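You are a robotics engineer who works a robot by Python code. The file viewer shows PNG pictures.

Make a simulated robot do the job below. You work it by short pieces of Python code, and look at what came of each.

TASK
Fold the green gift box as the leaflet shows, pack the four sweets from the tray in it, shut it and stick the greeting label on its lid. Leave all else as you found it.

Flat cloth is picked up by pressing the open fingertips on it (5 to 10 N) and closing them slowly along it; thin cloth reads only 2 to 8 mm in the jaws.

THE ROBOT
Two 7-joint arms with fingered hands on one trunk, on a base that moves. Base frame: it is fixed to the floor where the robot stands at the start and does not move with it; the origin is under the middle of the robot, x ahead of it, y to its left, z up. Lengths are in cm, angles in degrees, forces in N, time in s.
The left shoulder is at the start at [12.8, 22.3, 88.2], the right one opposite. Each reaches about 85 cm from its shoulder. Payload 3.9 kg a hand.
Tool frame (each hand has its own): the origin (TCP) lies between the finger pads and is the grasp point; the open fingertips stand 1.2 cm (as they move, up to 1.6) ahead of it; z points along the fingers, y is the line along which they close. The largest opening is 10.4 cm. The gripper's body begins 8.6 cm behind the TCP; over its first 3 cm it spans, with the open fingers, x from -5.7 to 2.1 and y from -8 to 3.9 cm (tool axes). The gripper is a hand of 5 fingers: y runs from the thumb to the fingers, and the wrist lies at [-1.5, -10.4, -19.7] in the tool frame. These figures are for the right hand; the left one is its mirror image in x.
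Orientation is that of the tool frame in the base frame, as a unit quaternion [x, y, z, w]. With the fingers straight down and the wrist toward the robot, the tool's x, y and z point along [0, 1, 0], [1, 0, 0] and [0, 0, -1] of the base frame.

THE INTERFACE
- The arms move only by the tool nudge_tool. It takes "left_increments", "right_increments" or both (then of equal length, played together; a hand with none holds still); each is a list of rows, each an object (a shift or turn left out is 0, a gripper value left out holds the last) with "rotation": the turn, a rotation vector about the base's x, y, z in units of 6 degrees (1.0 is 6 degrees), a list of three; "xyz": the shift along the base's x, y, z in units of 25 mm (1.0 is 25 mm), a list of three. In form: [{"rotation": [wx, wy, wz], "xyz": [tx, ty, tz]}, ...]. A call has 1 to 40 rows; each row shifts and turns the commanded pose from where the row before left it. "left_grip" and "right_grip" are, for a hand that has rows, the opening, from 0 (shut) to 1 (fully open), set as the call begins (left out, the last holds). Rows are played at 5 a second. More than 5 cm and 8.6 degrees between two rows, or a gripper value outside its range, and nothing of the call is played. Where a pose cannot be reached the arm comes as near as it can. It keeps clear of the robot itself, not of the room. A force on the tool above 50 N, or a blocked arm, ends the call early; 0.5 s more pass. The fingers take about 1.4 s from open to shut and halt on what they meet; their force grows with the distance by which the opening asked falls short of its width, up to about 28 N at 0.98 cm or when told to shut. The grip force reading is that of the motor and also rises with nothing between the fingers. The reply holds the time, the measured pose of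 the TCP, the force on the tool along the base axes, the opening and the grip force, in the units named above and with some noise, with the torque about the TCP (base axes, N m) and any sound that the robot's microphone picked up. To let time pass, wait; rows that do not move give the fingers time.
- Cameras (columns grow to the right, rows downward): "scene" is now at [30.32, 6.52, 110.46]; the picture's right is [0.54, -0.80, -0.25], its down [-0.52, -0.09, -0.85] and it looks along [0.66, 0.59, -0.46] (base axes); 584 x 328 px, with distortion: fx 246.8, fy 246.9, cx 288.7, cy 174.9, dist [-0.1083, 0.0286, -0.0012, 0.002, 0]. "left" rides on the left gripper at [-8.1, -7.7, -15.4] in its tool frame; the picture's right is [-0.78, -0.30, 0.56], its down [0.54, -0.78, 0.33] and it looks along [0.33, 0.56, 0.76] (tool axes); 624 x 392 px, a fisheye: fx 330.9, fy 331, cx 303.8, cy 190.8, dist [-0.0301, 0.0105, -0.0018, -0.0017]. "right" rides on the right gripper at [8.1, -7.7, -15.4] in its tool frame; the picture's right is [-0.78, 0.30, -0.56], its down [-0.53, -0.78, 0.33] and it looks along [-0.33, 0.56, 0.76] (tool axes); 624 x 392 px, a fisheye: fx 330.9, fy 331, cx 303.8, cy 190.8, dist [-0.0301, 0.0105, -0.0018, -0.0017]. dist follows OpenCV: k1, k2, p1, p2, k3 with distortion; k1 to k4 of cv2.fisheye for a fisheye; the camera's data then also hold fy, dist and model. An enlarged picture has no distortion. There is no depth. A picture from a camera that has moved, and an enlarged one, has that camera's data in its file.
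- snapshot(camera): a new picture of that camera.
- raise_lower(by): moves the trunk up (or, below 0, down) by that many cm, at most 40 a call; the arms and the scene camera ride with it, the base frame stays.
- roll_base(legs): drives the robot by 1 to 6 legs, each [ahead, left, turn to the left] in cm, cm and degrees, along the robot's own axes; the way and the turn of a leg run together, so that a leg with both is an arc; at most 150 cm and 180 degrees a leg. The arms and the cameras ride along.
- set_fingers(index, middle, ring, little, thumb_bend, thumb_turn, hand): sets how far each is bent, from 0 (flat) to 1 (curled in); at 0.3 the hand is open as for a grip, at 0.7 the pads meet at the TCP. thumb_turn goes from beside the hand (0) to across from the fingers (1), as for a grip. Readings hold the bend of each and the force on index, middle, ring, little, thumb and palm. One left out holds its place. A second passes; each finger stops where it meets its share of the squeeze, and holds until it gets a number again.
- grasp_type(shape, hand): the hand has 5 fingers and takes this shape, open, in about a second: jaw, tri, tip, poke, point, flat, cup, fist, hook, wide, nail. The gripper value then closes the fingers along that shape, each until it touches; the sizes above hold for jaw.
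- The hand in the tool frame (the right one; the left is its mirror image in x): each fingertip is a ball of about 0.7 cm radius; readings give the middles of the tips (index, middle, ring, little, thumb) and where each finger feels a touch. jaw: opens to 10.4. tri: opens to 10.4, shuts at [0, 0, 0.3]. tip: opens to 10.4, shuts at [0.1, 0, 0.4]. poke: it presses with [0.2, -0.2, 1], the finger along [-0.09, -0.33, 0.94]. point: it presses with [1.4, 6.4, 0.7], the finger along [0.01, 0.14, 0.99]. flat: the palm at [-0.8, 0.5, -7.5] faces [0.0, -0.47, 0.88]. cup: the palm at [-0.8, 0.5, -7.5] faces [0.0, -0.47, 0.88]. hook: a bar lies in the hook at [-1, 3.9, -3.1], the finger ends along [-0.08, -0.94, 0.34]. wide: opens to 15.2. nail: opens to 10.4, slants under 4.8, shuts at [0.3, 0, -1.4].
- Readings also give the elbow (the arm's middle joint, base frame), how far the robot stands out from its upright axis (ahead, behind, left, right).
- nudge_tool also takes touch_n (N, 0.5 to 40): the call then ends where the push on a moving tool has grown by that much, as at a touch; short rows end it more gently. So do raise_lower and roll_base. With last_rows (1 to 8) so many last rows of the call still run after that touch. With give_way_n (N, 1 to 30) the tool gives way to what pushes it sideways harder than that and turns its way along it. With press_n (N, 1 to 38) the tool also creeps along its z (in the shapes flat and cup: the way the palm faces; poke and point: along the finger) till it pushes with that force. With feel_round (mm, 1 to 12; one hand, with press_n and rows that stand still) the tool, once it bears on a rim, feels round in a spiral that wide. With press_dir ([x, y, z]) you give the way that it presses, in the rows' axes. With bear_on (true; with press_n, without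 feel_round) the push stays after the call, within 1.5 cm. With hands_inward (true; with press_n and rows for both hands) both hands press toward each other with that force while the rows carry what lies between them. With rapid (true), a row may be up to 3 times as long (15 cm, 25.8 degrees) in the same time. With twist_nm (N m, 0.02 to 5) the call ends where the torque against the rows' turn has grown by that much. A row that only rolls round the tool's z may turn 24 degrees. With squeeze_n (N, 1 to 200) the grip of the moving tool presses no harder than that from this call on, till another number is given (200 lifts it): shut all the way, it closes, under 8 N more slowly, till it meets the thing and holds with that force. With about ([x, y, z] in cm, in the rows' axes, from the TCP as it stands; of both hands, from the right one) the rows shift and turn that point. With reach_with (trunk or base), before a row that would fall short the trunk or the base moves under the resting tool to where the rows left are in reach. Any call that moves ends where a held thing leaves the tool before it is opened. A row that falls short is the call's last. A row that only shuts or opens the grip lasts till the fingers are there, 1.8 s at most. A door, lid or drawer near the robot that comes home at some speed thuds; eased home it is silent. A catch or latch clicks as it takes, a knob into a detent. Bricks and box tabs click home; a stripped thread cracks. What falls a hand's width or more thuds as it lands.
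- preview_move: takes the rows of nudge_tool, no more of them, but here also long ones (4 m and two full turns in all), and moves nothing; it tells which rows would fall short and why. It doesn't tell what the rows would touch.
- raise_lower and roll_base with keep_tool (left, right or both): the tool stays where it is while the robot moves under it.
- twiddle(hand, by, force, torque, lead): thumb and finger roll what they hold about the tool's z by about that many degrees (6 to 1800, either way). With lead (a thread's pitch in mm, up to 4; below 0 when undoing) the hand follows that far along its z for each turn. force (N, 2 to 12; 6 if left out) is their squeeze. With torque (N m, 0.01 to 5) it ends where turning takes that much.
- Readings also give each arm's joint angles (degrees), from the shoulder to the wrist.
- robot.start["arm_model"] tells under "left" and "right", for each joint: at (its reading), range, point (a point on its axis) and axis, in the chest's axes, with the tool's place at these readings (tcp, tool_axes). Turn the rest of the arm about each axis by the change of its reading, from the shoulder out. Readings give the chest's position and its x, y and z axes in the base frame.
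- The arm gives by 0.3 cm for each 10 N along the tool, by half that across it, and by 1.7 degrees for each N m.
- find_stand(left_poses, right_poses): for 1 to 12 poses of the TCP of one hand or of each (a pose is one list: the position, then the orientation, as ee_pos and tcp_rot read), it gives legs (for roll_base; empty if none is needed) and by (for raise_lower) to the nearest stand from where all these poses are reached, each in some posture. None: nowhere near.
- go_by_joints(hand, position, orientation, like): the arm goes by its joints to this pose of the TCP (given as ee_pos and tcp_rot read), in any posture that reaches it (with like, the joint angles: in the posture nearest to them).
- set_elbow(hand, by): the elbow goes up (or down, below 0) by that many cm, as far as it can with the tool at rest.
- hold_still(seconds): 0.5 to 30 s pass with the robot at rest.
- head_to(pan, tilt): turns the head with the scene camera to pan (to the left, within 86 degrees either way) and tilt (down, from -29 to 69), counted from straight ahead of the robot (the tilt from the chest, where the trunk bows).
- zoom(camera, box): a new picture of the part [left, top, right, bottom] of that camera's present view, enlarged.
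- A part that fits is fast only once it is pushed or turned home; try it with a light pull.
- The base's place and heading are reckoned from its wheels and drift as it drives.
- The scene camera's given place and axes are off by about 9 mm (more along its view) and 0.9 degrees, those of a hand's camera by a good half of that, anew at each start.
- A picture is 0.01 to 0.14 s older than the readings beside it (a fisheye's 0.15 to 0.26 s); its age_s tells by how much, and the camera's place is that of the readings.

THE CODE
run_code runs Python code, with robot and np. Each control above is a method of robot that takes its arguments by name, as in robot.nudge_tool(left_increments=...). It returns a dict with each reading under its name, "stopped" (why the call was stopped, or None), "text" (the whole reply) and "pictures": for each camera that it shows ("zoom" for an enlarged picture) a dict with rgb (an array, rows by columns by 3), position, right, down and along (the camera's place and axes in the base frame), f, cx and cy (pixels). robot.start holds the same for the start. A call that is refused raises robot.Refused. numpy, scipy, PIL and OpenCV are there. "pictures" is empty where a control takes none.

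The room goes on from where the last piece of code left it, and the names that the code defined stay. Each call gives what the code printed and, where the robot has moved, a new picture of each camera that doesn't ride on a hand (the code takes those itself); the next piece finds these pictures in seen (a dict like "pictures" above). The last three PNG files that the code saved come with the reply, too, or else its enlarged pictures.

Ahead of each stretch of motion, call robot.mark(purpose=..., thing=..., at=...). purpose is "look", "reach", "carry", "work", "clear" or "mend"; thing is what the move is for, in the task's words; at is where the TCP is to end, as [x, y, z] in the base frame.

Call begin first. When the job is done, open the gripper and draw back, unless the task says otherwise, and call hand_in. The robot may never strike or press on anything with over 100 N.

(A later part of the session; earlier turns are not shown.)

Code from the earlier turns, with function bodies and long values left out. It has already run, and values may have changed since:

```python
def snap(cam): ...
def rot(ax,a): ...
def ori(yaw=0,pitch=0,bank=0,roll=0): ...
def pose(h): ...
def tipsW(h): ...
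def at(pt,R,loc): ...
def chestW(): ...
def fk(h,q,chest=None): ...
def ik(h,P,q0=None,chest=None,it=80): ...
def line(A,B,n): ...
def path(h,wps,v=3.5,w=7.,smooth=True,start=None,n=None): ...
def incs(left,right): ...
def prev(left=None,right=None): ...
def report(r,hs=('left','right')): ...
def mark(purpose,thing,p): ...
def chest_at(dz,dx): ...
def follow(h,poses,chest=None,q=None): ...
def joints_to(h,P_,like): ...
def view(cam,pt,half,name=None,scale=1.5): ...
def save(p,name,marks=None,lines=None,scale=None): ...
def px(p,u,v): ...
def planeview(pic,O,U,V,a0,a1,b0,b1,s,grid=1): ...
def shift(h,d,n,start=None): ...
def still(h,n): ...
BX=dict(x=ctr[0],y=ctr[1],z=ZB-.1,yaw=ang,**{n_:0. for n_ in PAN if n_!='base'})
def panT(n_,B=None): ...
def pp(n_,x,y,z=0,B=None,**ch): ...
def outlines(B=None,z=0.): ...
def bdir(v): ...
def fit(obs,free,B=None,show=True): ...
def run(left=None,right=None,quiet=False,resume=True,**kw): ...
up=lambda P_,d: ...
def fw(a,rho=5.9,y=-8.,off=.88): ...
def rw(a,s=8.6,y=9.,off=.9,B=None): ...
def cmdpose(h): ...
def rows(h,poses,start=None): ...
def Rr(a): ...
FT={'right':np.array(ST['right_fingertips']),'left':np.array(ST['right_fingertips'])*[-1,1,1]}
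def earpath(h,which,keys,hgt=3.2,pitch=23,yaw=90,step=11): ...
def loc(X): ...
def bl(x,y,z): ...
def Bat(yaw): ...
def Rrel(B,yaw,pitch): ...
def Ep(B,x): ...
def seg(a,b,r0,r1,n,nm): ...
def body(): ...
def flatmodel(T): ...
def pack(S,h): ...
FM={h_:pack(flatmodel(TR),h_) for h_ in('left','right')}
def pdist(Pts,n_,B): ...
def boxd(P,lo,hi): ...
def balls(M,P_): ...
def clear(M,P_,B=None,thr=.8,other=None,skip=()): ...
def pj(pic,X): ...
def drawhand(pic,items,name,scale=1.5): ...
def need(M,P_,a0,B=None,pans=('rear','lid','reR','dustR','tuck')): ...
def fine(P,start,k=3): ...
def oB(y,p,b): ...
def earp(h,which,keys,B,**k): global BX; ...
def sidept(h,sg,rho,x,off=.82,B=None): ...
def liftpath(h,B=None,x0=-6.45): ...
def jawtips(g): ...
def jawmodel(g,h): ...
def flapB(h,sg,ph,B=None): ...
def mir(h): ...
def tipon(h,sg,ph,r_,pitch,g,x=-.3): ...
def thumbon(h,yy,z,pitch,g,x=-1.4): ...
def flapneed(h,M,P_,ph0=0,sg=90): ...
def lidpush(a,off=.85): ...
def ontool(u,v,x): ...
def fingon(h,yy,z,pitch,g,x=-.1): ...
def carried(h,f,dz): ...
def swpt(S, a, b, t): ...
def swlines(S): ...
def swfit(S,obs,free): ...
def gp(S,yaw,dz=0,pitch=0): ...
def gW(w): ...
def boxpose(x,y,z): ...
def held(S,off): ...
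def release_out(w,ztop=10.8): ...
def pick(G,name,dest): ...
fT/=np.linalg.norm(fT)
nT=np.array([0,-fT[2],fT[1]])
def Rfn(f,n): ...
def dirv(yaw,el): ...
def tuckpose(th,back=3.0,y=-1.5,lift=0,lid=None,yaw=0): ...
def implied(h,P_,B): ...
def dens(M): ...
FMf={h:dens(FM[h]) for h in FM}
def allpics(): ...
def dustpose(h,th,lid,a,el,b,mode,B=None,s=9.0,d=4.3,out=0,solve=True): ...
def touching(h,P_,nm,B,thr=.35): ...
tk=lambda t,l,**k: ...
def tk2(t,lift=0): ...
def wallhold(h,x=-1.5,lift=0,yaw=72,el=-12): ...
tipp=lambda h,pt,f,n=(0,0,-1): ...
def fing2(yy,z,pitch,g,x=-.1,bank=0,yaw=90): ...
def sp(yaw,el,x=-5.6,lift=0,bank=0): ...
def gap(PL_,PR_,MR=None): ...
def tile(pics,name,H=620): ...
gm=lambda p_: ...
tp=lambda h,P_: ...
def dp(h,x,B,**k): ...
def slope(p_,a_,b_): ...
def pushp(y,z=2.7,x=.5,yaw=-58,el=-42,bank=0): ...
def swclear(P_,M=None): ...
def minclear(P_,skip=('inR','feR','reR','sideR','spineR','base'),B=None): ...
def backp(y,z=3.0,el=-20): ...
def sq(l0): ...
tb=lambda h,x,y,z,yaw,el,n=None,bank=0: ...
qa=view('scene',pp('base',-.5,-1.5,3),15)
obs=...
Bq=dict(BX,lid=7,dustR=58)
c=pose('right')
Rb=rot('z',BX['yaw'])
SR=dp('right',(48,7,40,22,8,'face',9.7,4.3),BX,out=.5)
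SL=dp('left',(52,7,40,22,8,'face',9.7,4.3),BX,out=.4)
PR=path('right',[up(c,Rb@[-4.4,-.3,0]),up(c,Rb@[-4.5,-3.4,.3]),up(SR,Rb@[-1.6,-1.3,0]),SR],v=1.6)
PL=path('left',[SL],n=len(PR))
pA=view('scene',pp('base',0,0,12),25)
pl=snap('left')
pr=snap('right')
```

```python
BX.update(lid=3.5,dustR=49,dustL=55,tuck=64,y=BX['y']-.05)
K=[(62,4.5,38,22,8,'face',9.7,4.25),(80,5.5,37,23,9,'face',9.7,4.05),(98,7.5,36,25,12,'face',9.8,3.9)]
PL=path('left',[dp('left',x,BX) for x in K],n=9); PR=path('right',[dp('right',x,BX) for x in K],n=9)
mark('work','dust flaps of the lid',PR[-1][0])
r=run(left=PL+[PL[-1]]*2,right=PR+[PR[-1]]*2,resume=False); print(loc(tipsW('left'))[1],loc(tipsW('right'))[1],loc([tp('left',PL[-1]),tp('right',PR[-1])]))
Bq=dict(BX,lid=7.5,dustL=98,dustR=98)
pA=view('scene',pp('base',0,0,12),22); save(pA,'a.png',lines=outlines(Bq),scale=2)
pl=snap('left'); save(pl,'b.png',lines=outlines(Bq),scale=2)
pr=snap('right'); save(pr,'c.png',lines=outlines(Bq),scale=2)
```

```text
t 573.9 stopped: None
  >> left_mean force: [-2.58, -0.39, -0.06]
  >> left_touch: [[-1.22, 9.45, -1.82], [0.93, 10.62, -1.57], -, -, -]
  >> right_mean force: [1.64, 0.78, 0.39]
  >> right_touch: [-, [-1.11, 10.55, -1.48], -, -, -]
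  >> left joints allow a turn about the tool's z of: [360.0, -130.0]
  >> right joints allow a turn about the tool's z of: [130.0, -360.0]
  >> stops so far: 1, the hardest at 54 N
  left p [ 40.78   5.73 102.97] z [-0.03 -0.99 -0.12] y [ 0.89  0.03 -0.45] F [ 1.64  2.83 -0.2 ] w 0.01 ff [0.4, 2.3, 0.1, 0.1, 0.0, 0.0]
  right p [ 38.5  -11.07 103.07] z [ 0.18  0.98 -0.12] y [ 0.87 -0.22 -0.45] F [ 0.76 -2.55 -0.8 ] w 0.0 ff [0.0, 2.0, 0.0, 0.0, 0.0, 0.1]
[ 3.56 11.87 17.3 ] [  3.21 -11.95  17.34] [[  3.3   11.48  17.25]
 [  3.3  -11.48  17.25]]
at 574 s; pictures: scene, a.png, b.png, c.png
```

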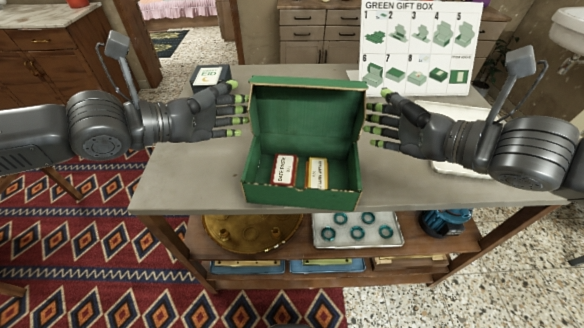

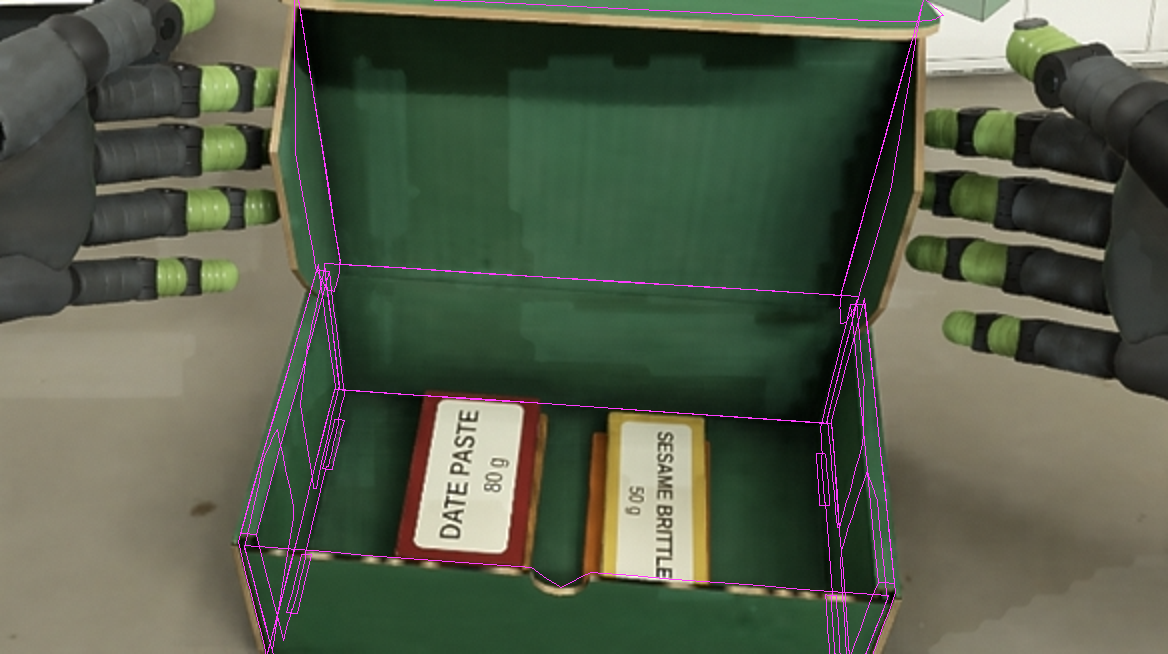

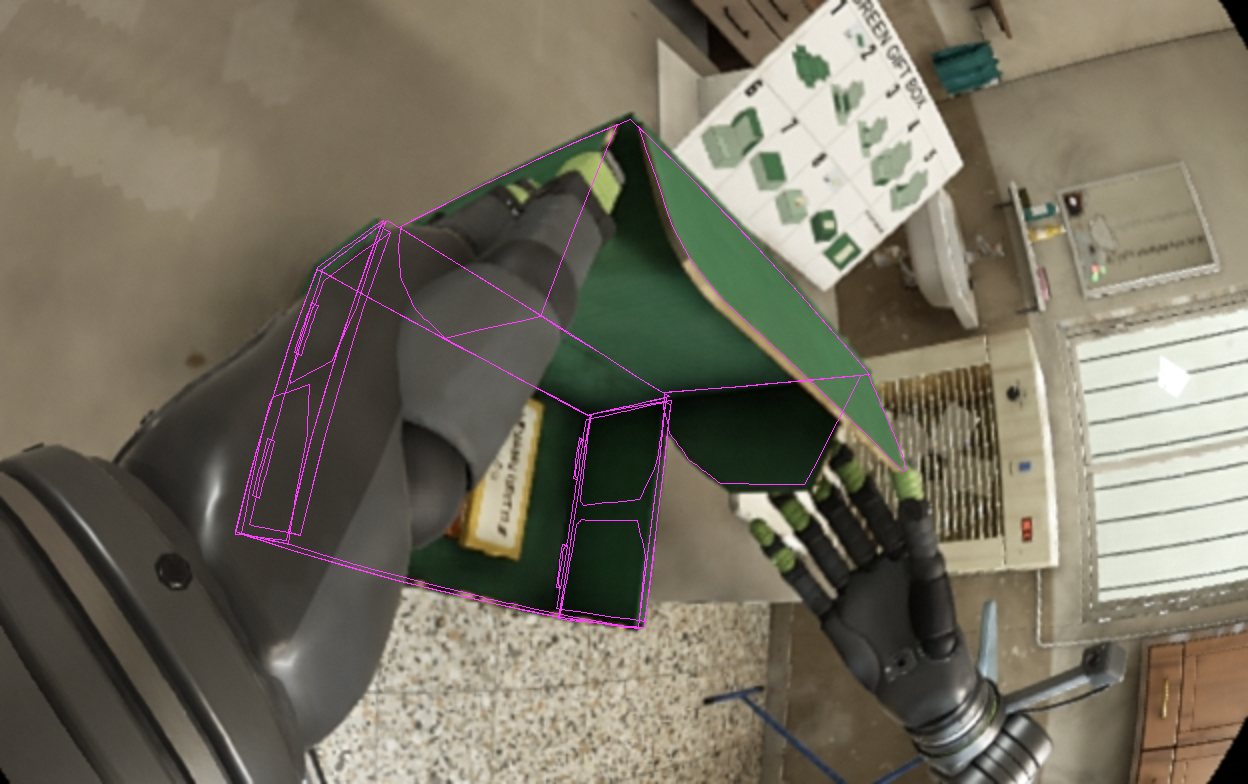

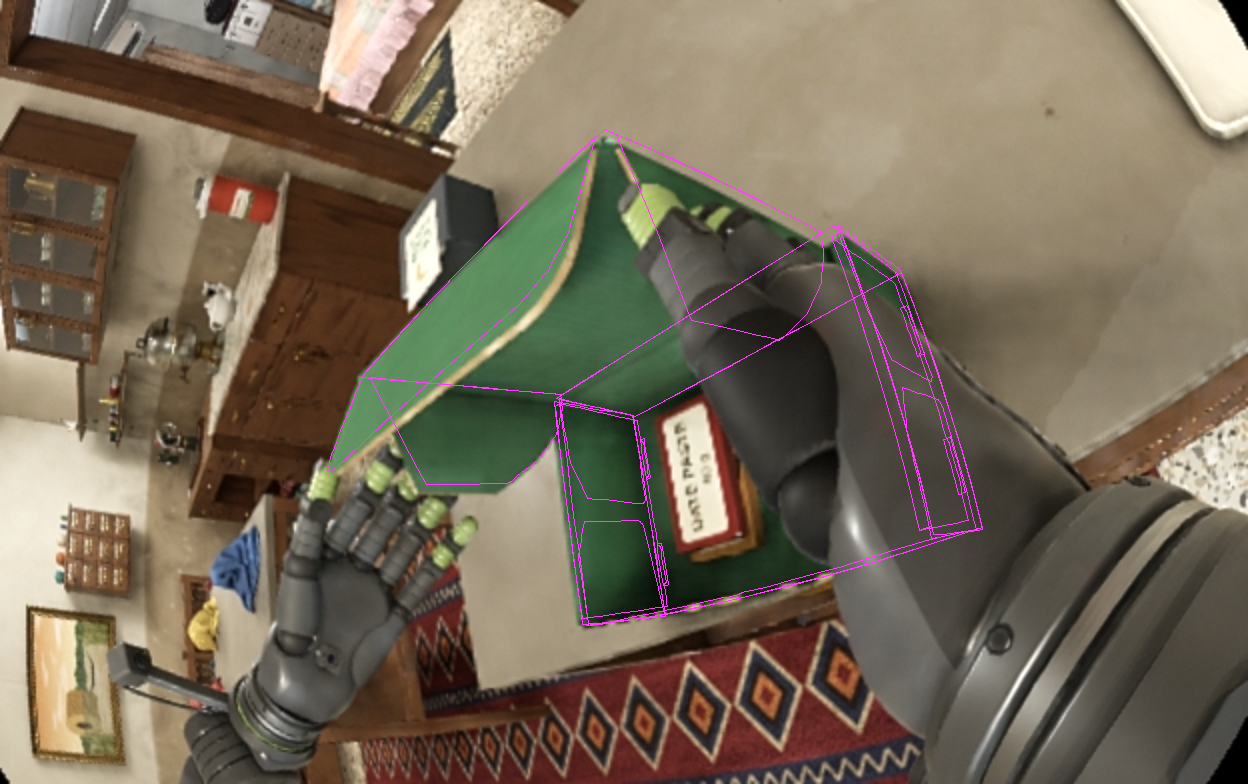

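```python
obs=[(px(pA,274,152),'dustL',27.9,17.95),(px(pA,296,270),'dustL',22.3,17.95),(px(pA,919,191),'dustR',27.9,-17.95),(px(pA,887,303),'dustR',22.3,-17.95),(px(pA,235,544),'sideL',-8,19.95),(px(pA,897,599),'sideR',-8,-19.95),(px(pA,561,591),'front',-14.5,0),(px(pl,808,491),'dustR',27.9,-17.95),(px(pl,730,491),'dustR',22.3,-17.95),(px(pr,424,493),'dustL',27.9,17.95),(px(pr,498,491),'dustL',22.3,17.95),(px(pr,608,138),'lid',30.9,-11.15),(px(pl,632,116),'lid',30.9,11.15)]
Bq['rear']=89.5; fit(obs,['x','y','lid','dustL','dustR'],B=Bq)
BX.update(x=Bq['x'],y=Bq['y'],rear=90)
LOW=[(103,9,36,26,13,'face',9.85,3.9),(103,19,36,29,17,'face',10.0,3.9),(103,30,36,34,22,'face',10.2,3.9)]
PL=path('left',[dp('left',x,BX) for x in LOW],n=9); PR=path('right',[dp('right',x,BX) for x in LOW],n=9)
r=prev(left=PL,right=PR)
mark('work','lid of the gift box',dp('right',(103,51,38,44,33,'face',10.5,3.9),BX)[0])
r=run(left=PL+[PL[-1]],right=PR+[PR[-1]],touch_n=5,resume=False); print(loc(tipsW('left'))[1],loc(tipsW('right'))[1],loc([tp('left',PL[-1]),tp('right',PR[-1])]))
Bq=dict(BX,lid=30,dustL=96,dustR=96)
pA=view('scene',pp('base',0,0,10),22); save(pA,'a.png',lines=outlines(Bq),scale=2)
pl=snap('left'); save(pl,'b.png',lines=outlines(Bq),scale=2)
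pr=snap('right'); save(pr,'c.png',lines=outlines(Bq),scale=2)
```

```text
{'x': 44.96, 'y': -3.21, 'lid': 5.15, 'dustL': 92.35, 'dustR': 90.3} res [0.06 0.01 0.03 0.21 0.06 0.16 0.09 0.26 0.1  0.26 0.19 0.26 0.19]
PREVIEW every row is in reach
left fingertips at the last pose, as now bent (base frame): [[83.4, 5.1, 97.3], [83.7, 4.6, 94.8], [83.8, 2.5, 93.8], [83.6, -0.9, 93.5], [82.0, 3.4, 102.1]]
right fingertips at the last pose, as now bent (base frame): [[105.4, 9.8, 97.2], [105.1, 9.1, 94.8], [105.8, 7.0, 93.7], [107.4, 4.1, 93.5], [107.1, 8.7, 102.2]]
t 577.7 stopped: None
  >> left_touch: [-, [1.0, 10.81, -1.6], -, -, -]
  >> right_touch: [-, [-0.97, 10.5, -1.39], -, -, -]
  >> left joints allow a turn about the tool's z of: [360.0, -120.0]
  >> right joints allow a turn about the tool's z of: [120.0, 0.0]
  >> stops so far: 1, the hardest at 54 N
  left p [ 37.76   5.02 102.1 ] z [ 0.  -1.  -0.1] y [ 0.78  0.07 -0.63] F [ 0.81  1.21 -0.6 ] w 9.61 ff [0.0, 0.9, 0.0, 0.0, 0.0, 0.1]
  right p [ 36.54  -9.58 102.12] z [ 0.23  0.97 -0.11] y [ 0.74 -0.25 -0.63] F [ 0.19 -0.06  1.  ] w 9.6 ff [0.0, 1.1, 0.0, 0.0, 0.0, 0.0]
[-0.73 11.26 14.46] [ -0.48 -10.95  14.74] [[ -0.65  11.2   14.68]
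 [ -0.65 -11.2   14.68]]
at 578 s; pictures: scene, a.png, b.png, c.png
```

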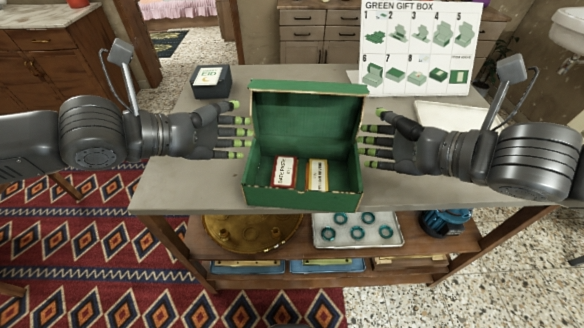

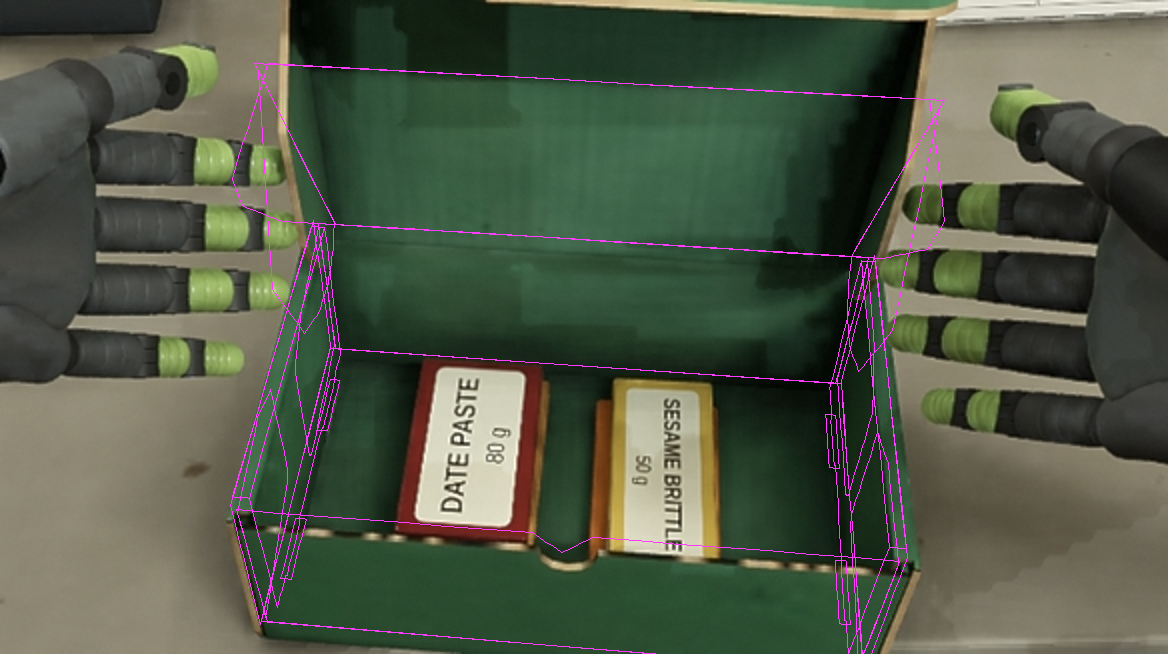

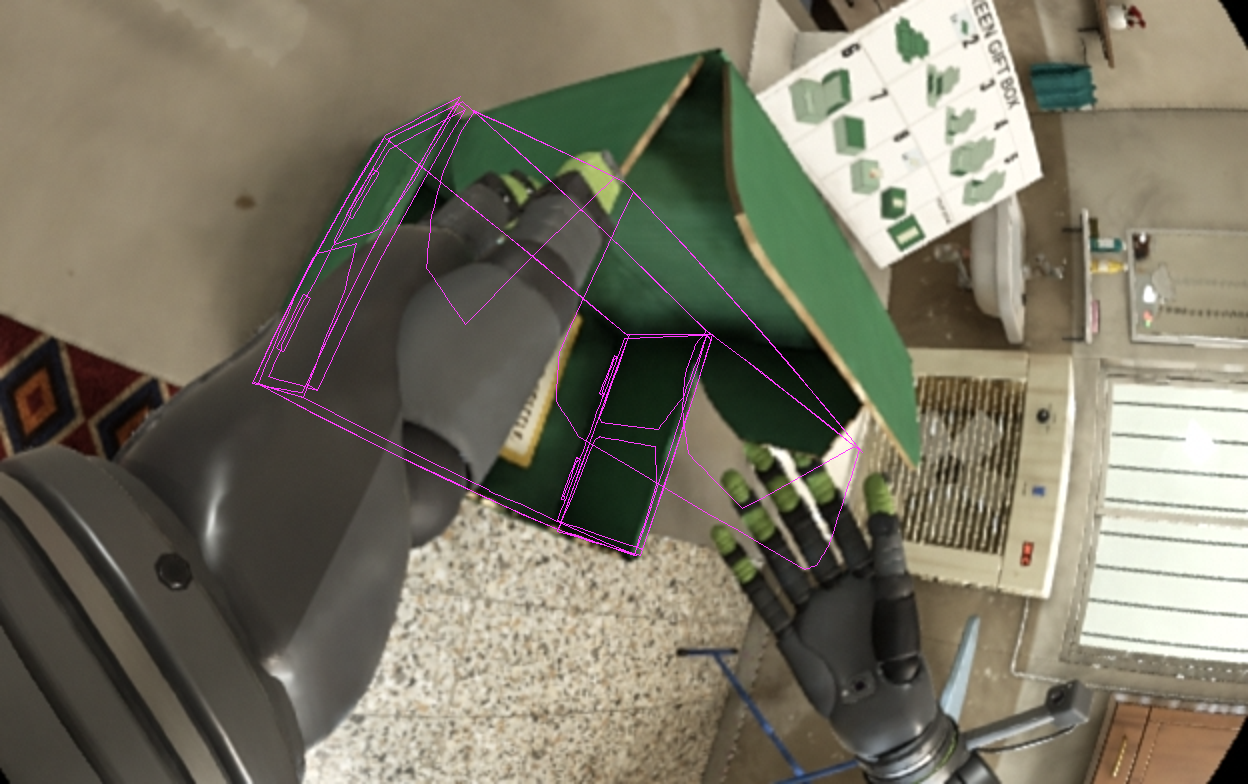

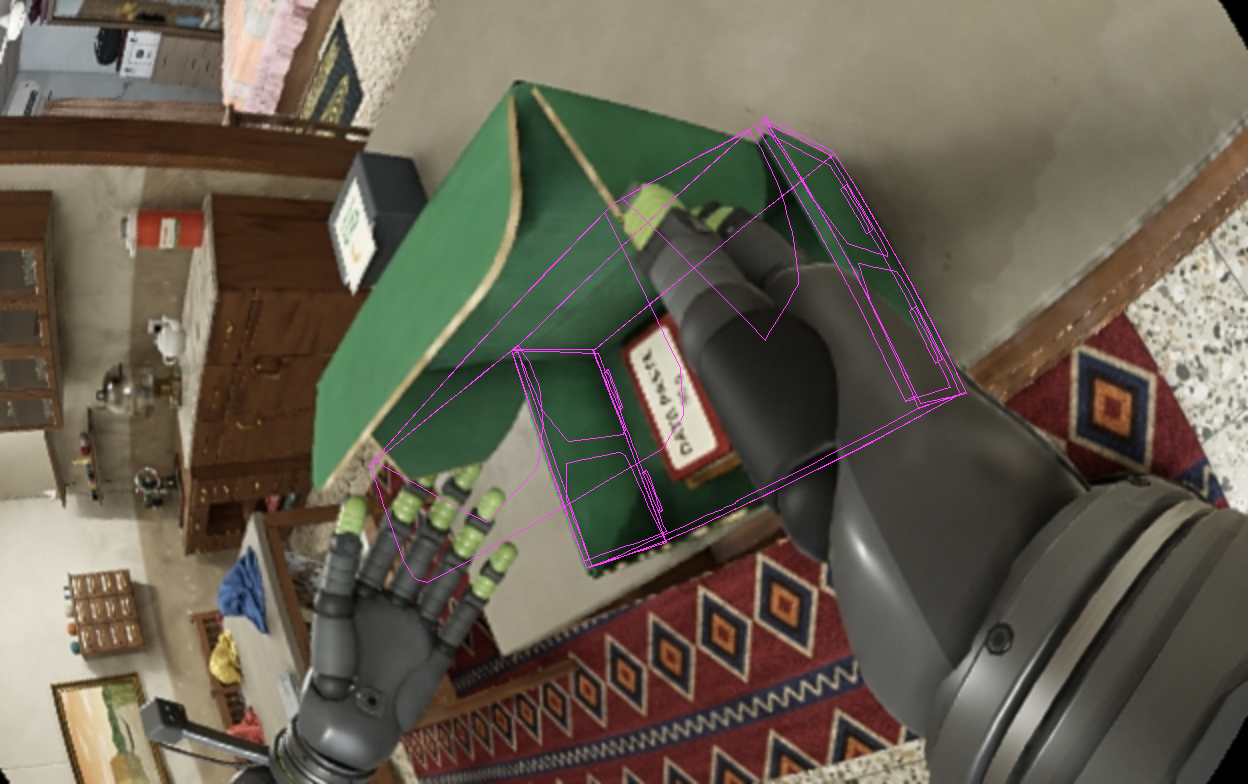

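```python
BX.update(lid=8,dustL=95,dustR=95)
obs=[(px(pA,282,130),'dustL',27.9,17.95),(px(pA,229,521),'sideL',-8,19.95),(px(pA,917,573),'sideR',-8,-19.95),(px(pA,564,567),'front',-14.5,0),(px(pA,263,636),'base',-7.87,12.15),(px(pA,953,8),'tuck',36.4,-10.7),(px(pA,911,180),'dustR',27.9,-17.95),
(px(pl,719,51),'lid',30.9,11.15),(px(pl,700,59),'dustL',30.3,11.15),(px(pl,818,456),'dustR',27.9,-17.95),(px(pl,740,217),'tuck',36.4,10.7),(px(pl,636,558),'sideR',-8,-19.95),(px(pr,516,82),'lid',30.9,-11.15),(px(pr,535,90),'dustR',30.3,-11.15),(px(pr,415,478),'dustL',27.9,17.95),(px(pr,590,574),'sideL',-8,19.95)]
fit(obs,['x','y','yaw','rear','lid','dustL','dustR','tuck'])
for h,nm in(('left','dustL'),('right','dustR')): print(h,touching(h,pose(h),nm,BX,thr=.8))
l0=BX['lid']
KR=[(100,l0-1,40,27,14,'face',9.6,4.3),(114,l0-2,52,25,12,'face',9.5,4.6),(133,l0-3,66,22,10,'face',9.4,5.2)]
KL=[(101,l0-1,36,28,16,'face',9.9,4.6)]
for x in KR:
    P_=dp('right',x,BX); Bn=dict(BX,lid=x[1],dustR=x[0]); print(x[:2],loc([tp('right',P_)])[0].round(1),touching('right',P_,'dustR',Bn),clear(FM['right'],P_,Bn,1.5,skip=('dustR',)))
print(loc(tipsW('right'))[1],loc(tipsW('left'))[1],loc([tp('left',dp('left',KL[0],BX))]))
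PR=path('right',[dp('right',x,BX) for x in KR],v=1.1,w=4.5); PL=path('left',[dp('left',x,BX) for x in KL],n=5); r=prev(left=PL,right=PR); print(len(PR))
```

```text
{'x': 44.44, 'y': -3.18, 'yaw': -5.81, 'rear': 88.32, 'lid': 10.4, 'dustL': 98.15, 'dustR': 97.03, 'tuck': 65.12} res [0.41 0.04 0.27 0.09 0.1  0.15 0.22 0.37 0.17 0.33 0.91 0.32 0.1  0.28 0.09 0.16]
left mid(-0.0, 8.1, 7.3) ind(0.1, 10.4, 6.2)
right mid(-0.2, 8.1, 7.1) ind(-0.1, 10.5, 6.1)
(100, 9.402380724390055) [  2.5 -11.3  16.8] mid(0.0, 9.7, 4.4) ind(0.1, 12.2, 3.8) []
(114, 8.402380724390055) [  2.6 -10.1  16.8] ind(0.0, 12.1, 4.1) mid(0.0, 9.6, 4.6) ['tuck/thumbtip 1.1+']
(133, 7.402380724390055) [  8.3 -11.1  15.8] mid(-0.0, 8.2, -0.7) ['lid/middle 0.1-']
[ -0.08 -10.92  14.74] [-0.07 11.3  14.46] [[ 2.15 11.14 17.05]]
PREVIEW every row is in reach
left fingertips at the last pose, as now bent (base frame): [[82.7, 7.1, 99.8], [82.8, 6.9, 97.2], [83.0, 4.9, 96.0], [82.7, 1.6, 95.3], [81.6, 4.8, 104.4]]
right fingertips at the last pose, as now bent (base frame): [[103.9, 17.5, 98.4], [103.7, 17.4, 95.9], [105.2, 16.4, 94.3], [108.1, 15.1, 93.2], [106.7, 16.7, 102.9]]
15
at 578 s; pictures: scene
```

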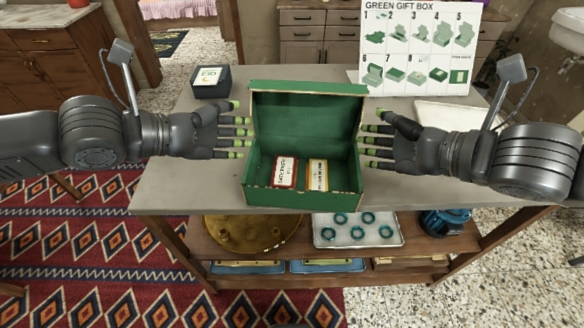

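```python
import inspect
c=pp('base',0,0,8)
print(c)
ps=[]
p=view('scene',c,24); save(p,'a.png',lines=outlines(BX),scale=1.5)
p=snap('left'); save(p,'b.png',lines=outlines(BX),scale=1.5)
p=snap('right'); save(p,'c.png',lines=outlines(BX),scale=1.5)
print(pose('left'),pose('right'))
print(tipsW('left'),tipsW('right'))
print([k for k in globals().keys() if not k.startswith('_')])
```

```text
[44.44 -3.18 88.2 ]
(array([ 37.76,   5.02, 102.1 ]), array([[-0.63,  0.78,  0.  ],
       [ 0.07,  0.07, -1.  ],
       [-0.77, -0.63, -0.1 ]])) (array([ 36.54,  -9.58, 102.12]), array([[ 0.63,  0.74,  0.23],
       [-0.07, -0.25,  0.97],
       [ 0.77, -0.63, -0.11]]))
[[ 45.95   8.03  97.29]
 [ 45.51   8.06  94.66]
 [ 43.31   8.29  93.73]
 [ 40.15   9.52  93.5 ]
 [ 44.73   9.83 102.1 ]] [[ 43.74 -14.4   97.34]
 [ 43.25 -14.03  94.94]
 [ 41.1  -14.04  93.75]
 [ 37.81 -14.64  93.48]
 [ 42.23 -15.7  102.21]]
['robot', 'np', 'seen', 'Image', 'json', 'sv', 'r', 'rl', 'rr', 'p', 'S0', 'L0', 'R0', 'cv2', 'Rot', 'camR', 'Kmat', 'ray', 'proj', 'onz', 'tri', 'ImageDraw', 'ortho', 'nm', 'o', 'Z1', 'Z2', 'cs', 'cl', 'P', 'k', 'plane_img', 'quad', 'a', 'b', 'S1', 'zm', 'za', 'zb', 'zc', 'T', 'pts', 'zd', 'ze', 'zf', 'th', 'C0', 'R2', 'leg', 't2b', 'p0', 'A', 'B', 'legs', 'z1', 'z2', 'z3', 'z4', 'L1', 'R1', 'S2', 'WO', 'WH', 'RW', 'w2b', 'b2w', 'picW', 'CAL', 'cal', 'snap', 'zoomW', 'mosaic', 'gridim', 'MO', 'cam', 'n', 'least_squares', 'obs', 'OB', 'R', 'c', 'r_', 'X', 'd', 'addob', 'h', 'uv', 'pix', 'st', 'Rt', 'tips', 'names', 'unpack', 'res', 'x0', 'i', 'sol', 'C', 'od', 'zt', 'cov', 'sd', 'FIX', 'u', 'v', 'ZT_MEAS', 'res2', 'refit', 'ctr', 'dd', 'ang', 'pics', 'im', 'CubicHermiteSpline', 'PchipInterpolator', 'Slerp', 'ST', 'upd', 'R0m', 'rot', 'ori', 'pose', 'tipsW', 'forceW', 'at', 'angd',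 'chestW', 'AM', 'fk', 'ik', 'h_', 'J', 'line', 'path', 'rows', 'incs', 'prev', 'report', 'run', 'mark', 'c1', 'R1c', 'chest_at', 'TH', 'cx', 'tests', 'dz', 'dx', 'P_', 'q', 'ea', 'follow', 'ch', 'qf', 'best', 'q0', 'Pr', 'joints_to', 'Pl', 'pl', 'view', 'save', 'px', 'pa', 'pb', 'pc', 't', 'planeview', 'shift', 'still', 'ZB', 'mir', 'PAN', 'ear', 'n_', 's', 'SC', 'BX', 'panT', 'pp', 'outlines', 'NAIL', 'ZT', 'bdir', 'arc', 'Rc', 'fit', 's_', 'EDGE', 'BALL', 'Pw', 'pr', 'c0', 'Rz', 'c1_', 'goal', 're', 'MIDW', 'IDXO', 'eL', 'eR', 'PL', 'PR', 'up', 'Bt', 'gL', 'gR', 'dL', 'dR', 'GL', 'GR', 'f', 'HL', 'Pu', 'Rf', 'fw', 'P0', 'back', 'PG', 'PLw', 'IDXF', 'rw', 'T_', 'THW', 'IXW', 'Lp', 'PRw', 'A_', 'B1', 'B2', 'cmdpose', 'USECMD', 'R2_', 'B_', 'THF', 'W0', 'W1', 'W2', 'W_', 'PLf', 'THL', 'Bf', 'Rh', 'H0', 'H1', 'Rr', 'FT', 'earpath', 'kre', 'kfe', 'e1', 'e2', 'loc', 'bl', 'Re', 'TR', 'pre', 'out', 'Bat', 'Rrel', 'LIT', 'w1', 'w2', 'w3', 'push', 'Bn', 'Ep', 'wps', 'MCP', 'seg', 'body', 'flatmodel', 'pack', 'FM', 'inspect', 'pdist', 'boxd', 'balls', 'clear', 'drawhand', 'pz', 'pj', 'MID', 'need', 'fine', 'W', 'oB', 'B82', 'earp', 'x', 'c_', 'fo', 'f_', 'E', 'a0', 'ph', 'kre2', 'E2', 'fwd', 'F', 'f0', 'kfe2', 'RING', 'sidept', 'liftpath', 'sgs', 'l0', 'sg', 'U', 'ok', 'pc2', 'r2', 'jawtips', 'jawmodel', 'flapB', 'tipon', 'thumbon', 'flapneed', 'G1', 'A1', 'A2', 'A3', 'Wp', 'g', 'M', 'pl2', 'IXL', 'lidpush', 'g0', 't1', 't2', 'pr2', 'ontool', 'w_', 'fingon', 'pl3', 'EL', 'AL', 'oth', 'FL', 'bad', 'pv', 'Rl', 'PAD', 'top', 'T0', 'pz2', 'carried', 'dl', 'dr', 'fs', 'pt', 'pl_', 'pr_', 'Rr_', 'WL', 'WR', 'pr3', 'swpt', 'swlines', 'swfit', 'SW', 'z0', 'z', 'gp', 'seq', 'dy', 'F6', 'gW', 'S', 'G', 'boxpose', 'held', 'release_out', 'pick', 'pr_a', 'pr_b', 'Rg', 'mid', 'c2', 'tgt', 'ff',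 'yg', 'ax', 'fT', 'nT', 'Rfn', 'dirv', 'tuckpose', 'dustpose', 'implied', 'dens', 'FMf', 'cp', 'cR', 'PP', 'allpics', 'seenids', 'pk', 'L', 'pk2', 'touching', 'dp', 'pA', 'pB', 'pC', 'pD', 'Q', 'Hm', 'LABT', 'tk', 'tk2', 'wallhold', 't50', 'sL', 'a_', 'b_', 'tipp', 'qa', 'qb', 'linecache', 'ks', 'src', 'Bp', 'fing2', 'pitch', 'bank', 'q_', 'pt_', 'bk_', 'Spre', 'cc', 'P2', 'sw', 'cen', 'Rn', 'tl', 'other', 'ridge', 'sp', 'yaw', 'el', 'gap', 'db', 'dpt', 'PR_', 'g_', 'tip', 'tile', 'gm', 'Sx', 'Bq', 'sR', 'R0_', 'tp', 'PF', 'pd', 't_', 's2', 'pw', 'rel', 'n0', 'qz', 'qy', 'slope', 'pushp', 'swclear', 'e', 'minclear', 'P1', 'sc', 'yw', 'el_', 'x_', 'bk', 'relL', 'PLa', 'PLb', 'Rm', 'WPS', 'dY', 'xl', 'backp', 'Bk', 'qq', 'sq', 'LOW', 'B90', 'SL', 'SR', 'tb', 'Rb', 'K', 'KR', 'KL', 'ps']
at 578 s; pictures: a.png, b.png, c.png
```

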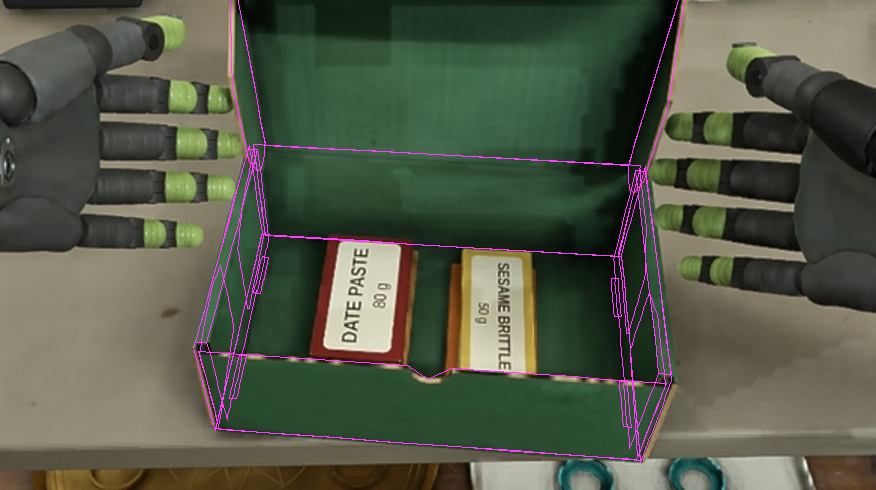

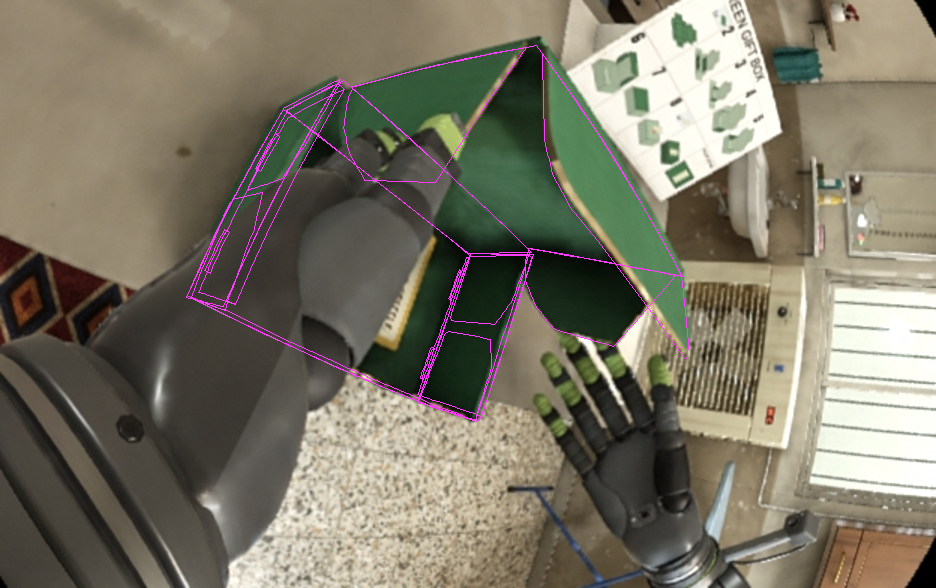

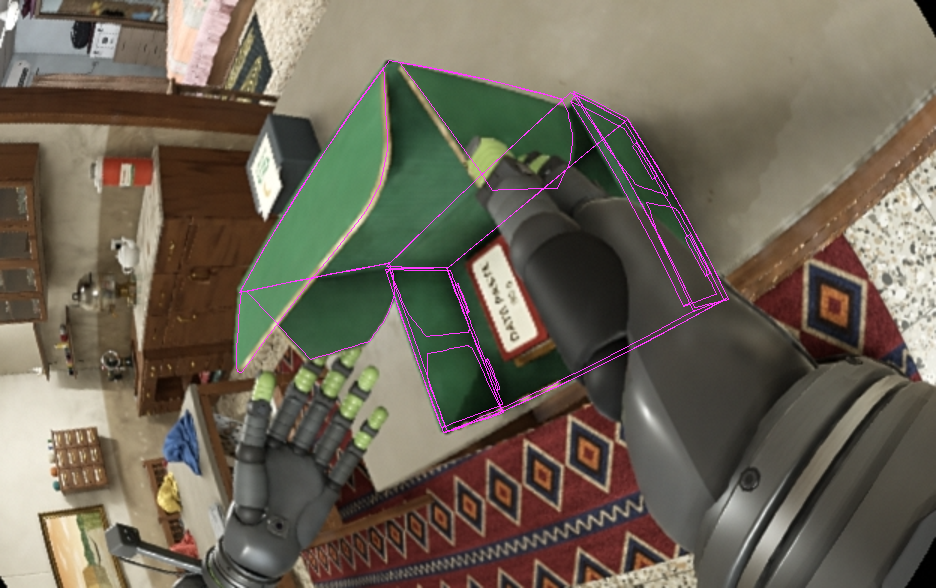

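```python
import dis,io,contextlib
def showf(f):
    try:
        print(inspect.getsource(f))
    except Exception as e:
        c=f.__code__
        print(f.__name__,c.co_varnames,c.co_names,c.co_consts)
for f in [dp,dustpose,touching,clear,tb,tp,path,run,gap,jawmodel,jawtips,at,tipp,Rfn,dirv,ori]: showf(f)
print(KR,KL,LOW)
print(fT,nT,FT)
```

```text
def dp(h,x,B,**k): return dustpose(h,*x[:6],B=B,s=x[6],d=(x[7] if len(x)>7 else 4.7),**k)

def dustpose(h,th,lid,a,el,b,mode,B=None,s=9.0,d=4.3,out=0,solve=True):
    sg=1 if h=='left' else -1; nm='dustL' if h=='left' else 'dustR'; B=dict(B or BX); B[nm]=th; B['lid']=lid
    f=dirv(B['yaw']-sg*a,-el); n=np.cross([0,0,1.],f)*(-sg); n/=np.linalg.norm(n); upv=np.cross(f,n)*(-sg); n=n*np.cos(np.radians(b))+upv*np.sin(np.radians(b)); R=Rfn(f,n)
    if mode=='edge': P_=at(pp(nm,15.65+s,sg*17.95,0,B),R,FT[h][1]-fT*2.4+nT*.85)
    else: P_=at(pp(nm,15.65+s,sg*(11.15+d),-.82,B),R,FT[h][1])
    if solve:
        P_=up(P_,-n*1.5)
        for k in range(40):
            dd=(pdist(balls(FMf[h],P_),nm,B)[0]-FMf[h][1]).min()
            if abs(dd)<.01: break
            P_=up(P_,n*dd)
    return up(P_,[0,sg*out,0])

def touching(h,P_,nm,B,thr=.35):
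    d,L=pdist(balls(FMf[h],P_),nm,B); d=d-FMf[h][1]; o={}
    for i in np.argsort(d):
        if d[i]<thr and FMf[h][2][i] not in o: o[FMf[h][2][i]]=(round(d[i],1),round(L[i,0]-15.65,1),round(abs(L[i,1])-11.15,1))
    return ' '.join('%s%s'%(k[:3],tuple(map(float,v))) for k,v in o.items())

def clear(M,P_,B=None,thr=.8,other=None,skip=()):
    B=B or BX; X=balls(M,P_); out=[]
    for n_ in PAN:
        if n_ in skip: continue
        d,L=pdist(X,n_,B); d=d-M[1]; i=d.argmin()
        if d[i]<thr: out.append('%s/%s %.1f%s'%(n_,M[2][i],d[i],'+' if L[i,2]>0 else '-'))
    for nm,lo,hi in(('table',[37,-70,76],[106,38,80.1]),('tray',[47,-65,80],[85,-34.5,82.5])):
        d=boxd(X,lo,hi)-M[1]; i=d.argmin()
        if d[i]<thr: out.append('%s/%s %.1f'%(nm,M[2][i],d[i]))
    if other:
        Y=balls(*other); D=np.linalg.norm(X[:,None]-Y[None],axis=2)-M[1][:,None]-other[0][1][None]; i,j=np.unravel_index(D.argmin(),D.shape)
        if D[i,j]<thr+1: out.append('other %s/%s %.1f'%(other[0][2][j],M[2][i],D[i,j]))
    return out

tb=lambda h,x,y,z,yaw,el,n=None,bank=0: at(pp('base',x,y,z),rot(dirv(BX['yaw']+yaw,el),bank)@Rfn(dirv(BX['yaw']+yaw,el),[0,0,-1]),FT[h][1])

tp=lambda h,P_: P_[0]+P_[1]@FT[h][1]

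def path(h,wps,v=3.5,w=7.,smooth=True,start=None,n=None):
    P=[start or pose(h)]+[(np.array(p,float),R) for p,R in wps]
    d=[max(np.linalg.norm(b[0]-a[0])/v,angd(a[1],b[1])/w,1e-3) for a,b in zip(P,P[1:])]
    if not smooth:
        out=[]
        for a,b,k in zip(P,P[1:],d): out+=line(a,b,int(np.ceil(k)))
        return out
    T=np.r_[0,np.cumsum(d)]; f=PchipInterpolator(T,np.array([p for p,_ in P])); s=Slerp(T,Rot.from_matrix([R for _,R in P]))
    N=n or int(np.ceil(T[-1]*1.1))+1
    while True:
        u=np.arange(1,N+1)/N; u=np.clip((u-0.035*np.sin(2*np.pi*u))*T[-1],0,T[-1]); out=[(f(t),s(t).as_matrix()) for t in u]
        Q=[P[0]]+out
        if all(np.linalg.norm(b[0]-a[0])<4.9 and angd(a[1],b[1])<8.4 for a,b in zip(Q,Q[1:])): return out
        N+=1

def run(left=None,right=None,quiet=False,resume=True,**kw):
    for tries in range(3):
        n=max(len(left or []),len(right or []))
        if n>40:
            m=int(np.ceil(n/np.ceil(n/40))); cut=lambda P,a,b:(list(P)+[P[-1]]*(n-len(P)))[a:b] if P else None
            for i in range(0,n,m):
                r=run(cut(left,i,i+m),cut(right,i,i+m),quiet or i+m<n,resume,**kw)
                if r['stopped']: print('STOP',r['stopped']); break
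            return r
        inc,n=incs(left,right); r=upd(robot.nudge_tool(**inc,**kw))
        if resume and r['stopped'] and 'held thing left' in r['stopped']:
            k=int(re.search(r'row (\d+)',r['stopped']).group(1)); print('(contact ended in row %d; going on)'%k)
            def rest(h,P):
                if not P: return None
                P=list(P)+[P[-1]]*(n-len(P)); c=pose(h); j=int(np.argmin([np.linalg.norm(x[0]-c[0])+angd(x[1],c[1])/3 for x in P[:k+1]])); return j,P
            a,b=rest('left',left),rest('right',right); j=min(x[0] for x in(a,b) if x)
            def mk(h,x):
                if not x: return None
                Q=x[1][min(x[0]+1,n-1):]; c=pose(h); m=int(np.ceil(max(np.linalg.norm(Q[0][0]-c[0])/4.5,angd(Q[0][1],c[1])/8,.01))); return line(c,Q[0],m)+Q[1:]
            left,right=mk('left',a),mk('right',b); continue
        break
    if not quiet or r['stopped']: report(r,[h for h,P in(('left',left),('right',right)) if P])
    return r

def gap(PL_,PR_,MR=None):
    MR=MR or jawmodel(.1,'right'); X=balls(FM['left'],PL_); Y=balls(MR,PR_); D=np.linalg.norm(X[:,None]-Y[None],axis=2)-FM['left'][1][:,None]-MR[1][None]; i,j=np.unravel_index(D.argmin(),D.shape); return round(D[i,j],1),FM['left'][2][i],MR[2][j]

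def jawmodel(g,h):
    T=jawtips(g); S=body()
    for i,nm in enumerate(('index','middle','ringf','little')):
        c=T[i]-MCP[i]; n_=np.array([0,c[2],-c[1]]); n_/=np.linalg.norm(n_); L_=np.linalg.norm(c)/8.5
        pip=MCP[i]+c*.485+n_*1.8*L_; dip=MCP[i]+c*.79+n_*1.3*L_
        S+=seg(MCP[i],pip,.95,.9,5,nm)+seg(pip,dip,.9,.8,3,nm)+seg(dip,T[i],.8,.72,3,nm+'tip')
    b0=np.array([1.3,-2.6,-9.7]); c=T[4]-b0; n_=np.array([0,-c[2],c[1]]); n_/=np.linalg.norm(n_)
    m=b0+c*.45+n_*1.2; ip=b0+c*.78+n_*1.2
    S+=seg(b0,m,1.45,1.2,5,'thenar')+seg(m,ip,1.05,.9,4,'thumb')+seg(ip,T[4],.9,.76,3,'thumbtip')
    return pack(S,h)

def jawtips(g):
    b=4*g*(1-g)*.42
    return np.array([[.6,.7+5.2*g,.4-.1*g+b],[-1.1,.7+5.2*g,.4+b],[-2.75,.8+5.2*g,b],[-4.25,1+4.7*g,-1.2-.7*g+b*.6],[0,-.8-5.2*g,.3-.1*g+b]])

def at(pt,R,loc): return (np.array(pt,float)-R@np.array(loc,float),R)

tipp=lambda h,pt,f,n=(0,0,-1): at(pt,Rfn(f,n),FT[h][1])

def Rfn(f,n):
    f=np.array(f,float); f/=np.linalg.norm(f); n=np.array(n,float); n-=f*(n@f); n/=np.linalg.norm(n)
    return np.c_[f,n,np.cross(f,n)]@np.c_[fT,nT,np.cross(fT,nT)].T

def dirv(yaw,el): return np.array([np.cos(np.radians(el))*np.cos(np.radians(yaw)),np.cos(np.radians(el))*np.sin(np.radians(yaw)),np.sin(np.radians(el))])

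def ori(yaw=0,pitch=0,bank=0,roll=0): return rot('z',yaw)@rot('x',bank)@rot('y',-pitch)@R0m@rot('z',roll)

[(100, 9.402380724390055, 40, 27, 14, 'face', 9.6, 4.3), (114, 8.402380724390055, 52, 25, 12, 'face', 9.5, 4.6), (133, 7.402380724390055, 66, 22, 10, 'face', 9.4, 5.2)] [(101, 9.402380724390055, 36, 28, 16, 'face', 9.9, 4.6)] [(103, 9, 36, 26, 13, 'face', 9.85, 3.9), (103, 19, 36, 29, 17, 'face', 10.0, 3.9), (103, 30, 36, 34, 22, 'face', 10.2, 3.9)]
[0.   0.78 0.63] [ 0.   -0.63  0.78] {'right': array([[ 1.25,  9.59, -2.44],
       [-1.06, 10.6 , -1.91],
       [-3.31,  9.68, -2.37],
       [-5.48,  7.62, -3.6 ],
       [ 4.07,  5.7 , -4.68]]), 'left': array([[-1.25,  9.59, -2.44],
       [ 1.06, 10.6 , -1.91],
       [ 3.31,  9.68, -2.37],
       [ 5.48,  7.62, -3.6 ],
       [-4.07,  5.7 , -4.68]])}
at 578 s; pictures: none, as the robot has not moved
```

```python
l0=BX['lid']
def Bw(**k): B=dict(BX); B.update(k); return B
for x in [(100,l0-1,40,27,14,'face',9.6,4.3),(114,l0-2,52,25,12,'face',9.3,4.6),(124,l0-3,60,24,11,'face',9.0,4.9),(133,l0-3,66,22,10,'face',8.8,5.2),(133,l0-3,70,26,10,'face',8.8,5.2),(133,l0-3,75,26,0,'face',8.8,5.2)]:
    P_=dp('right',x,BX,solve=False); B=Bw(dustR=x[0],lid=x[1])
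    print(x[0],x[2:5],np.round(loc(tp('right',P_)),1) if callable(loc) else '',touching('right',P_,'dustR',B),clear(FMf['right'],P_,B,thr=1.2,skip=('dustR',)))
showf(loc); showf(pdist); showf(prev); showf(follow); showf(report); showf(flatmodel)
```

```text
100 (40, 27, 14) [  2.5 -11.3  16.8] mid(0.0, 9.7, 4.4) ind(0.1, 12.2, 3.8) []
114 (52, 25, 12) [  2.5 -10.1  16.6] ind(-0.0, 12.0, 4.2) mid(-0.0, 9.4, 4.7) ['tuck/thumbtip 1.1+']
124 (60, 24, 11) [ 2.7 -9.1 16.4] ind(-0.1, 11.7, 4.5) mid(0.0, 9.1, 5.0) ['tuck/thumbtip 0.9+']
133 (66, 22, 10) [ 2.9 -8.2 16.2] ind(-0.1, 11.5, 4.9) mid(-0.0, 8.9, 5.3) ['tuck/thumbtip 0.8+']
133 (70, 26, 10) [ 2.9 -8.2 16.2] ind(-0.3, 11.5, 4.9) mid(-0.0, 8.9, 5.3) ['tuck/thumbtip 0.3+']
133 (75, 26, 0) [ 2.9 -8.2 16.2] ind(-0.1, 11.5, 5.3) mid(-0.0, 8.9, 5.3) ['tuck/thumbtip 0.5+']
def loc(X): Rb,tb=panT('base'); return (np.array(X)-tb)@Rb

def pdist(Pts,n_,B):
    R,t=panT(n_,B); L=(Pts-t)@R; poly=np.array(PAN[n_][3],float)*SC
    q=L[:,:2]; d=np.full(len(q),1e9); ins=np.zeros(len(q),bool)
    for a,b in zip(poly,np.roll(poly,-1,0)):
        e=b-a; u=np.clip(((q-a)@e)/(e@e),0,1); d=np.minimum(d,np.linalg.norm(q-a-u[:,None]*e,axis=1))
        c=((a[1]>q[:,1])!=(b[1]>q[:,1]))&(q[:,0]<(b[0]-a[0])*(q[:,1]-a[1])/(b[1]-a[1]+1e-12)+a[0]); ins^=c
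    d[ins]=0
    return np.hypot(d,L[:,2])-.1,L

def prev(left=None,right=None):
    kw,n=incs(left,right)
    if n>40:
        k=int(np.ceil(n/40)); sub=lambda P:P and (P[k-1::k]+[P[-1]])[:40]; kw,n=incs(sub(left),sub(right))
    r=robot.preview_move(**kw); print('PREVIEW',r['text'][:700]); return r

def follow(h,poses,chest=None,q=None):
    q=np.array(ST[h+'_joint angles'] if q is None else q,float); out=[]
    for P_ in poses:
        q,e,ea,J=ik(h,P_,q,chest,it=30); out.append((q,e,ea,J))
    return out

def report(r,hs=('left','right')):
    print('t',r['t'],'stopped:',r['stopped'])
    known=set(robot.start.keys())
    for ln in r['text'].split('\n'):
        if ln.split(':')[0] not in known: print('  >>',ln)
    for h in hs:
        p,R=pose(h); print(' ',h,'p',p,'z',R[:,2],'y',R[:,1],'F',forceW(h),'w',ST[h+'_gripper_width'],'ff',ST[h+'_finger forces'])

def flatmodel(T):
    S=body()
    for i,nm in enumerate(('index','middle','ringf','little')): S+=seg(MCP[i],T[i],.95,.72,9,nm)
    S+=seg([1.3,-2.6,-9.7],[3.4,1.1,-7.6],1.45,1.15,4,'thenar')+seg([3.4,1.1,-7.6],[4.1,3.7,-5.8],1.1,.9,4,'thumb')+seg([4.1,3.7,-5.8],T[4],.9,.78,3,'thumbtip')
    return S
at 578 s; pictures: none, as the robot has not moved
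```

```python
KR=[(100,l0-1,40,26,14,'face',9.3,4.8),(114,l0-2,52,23,12,'face',9.0,4.8),(124,l0-3,60,21,11,'face',8.8,5.0),(133,l0-3,66,19,10,'face',8.7,5.2)]
KL=[(100,l0-1,36,28,16,'face',9.7,4.7)]
PR=[dp('right',x,BX,solve=False) for x in KR]; PL=[dp('left',x,BX) for x in KL]
for x,P_ in zip(KR,PR):
    B=Bw(dustR=x[0],lid=x[1]); print(x[0],np.round(loc(tp('right',P_)),1),touching('right',P_,'dustR',B),clear(FMf['right'],P_,B,thr=1.5,skip=('dustR',)))
B=Bw(dustL=100,lid=l0-1); print(np.round(loc(tp('left',PL[0])),1),touching('left',PL[0],'dustL',B),clear(FMf['left'],PL[0],B,thr=1.5,skip=('dustL',)))
pr=path('right',PR,v=1.0,w=4); pl=path('left',PL,v=1.0,w=4); print(len(pr),len(pl))
pv=prev(pl,pr)
```

```text
100 [  2.  -11.2  16.4] mid(0.0, 9.4, 4.9) ind(0.2, 11.9, 4.3) []
114 [  2.4 -10.   16.3] mid(0.0, 9.1, 4.9) ind(0.1, 11.7, 4.4) []
124 [ 2.7 -9.1 16.2] mid(0.0, 8.9, 5.1) ind(0.1, 11.5, 4.6) ['tuck/thumbtip 1.4+']
133 [ 2.9 -8.2 16.1] mid(0.0, 8.8, 5.3) ind(0.1, 11.4, 4.8) ['tuck/thumbtip 1.2+']
[ 2.1 11.2 16.8] mid(0.0, 9.8, 4.8) ind(0.2, 12.3, 4.1) []
13 4
PREVIEW every row is in reach
left fingertips at the last pose, as now bent (base frame): [[82.6, 7.0, 99.6], [82.7, 6.8, 96.9], [83.0, 4.8, 95.8], [82.6, 1.6, 95.0], [81.5, 4.7, 104.2]]
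right fingertips at the last pose, as now bent (base frame): [[102.3, 11.6, 98.7], [102.0, 11.5, 96.2], [103.4, 10.6, 94.5], [106.2, 9.3, 93.3], [105.4, 10.8, 103.0]]
at 578 s; pictures: scene
```

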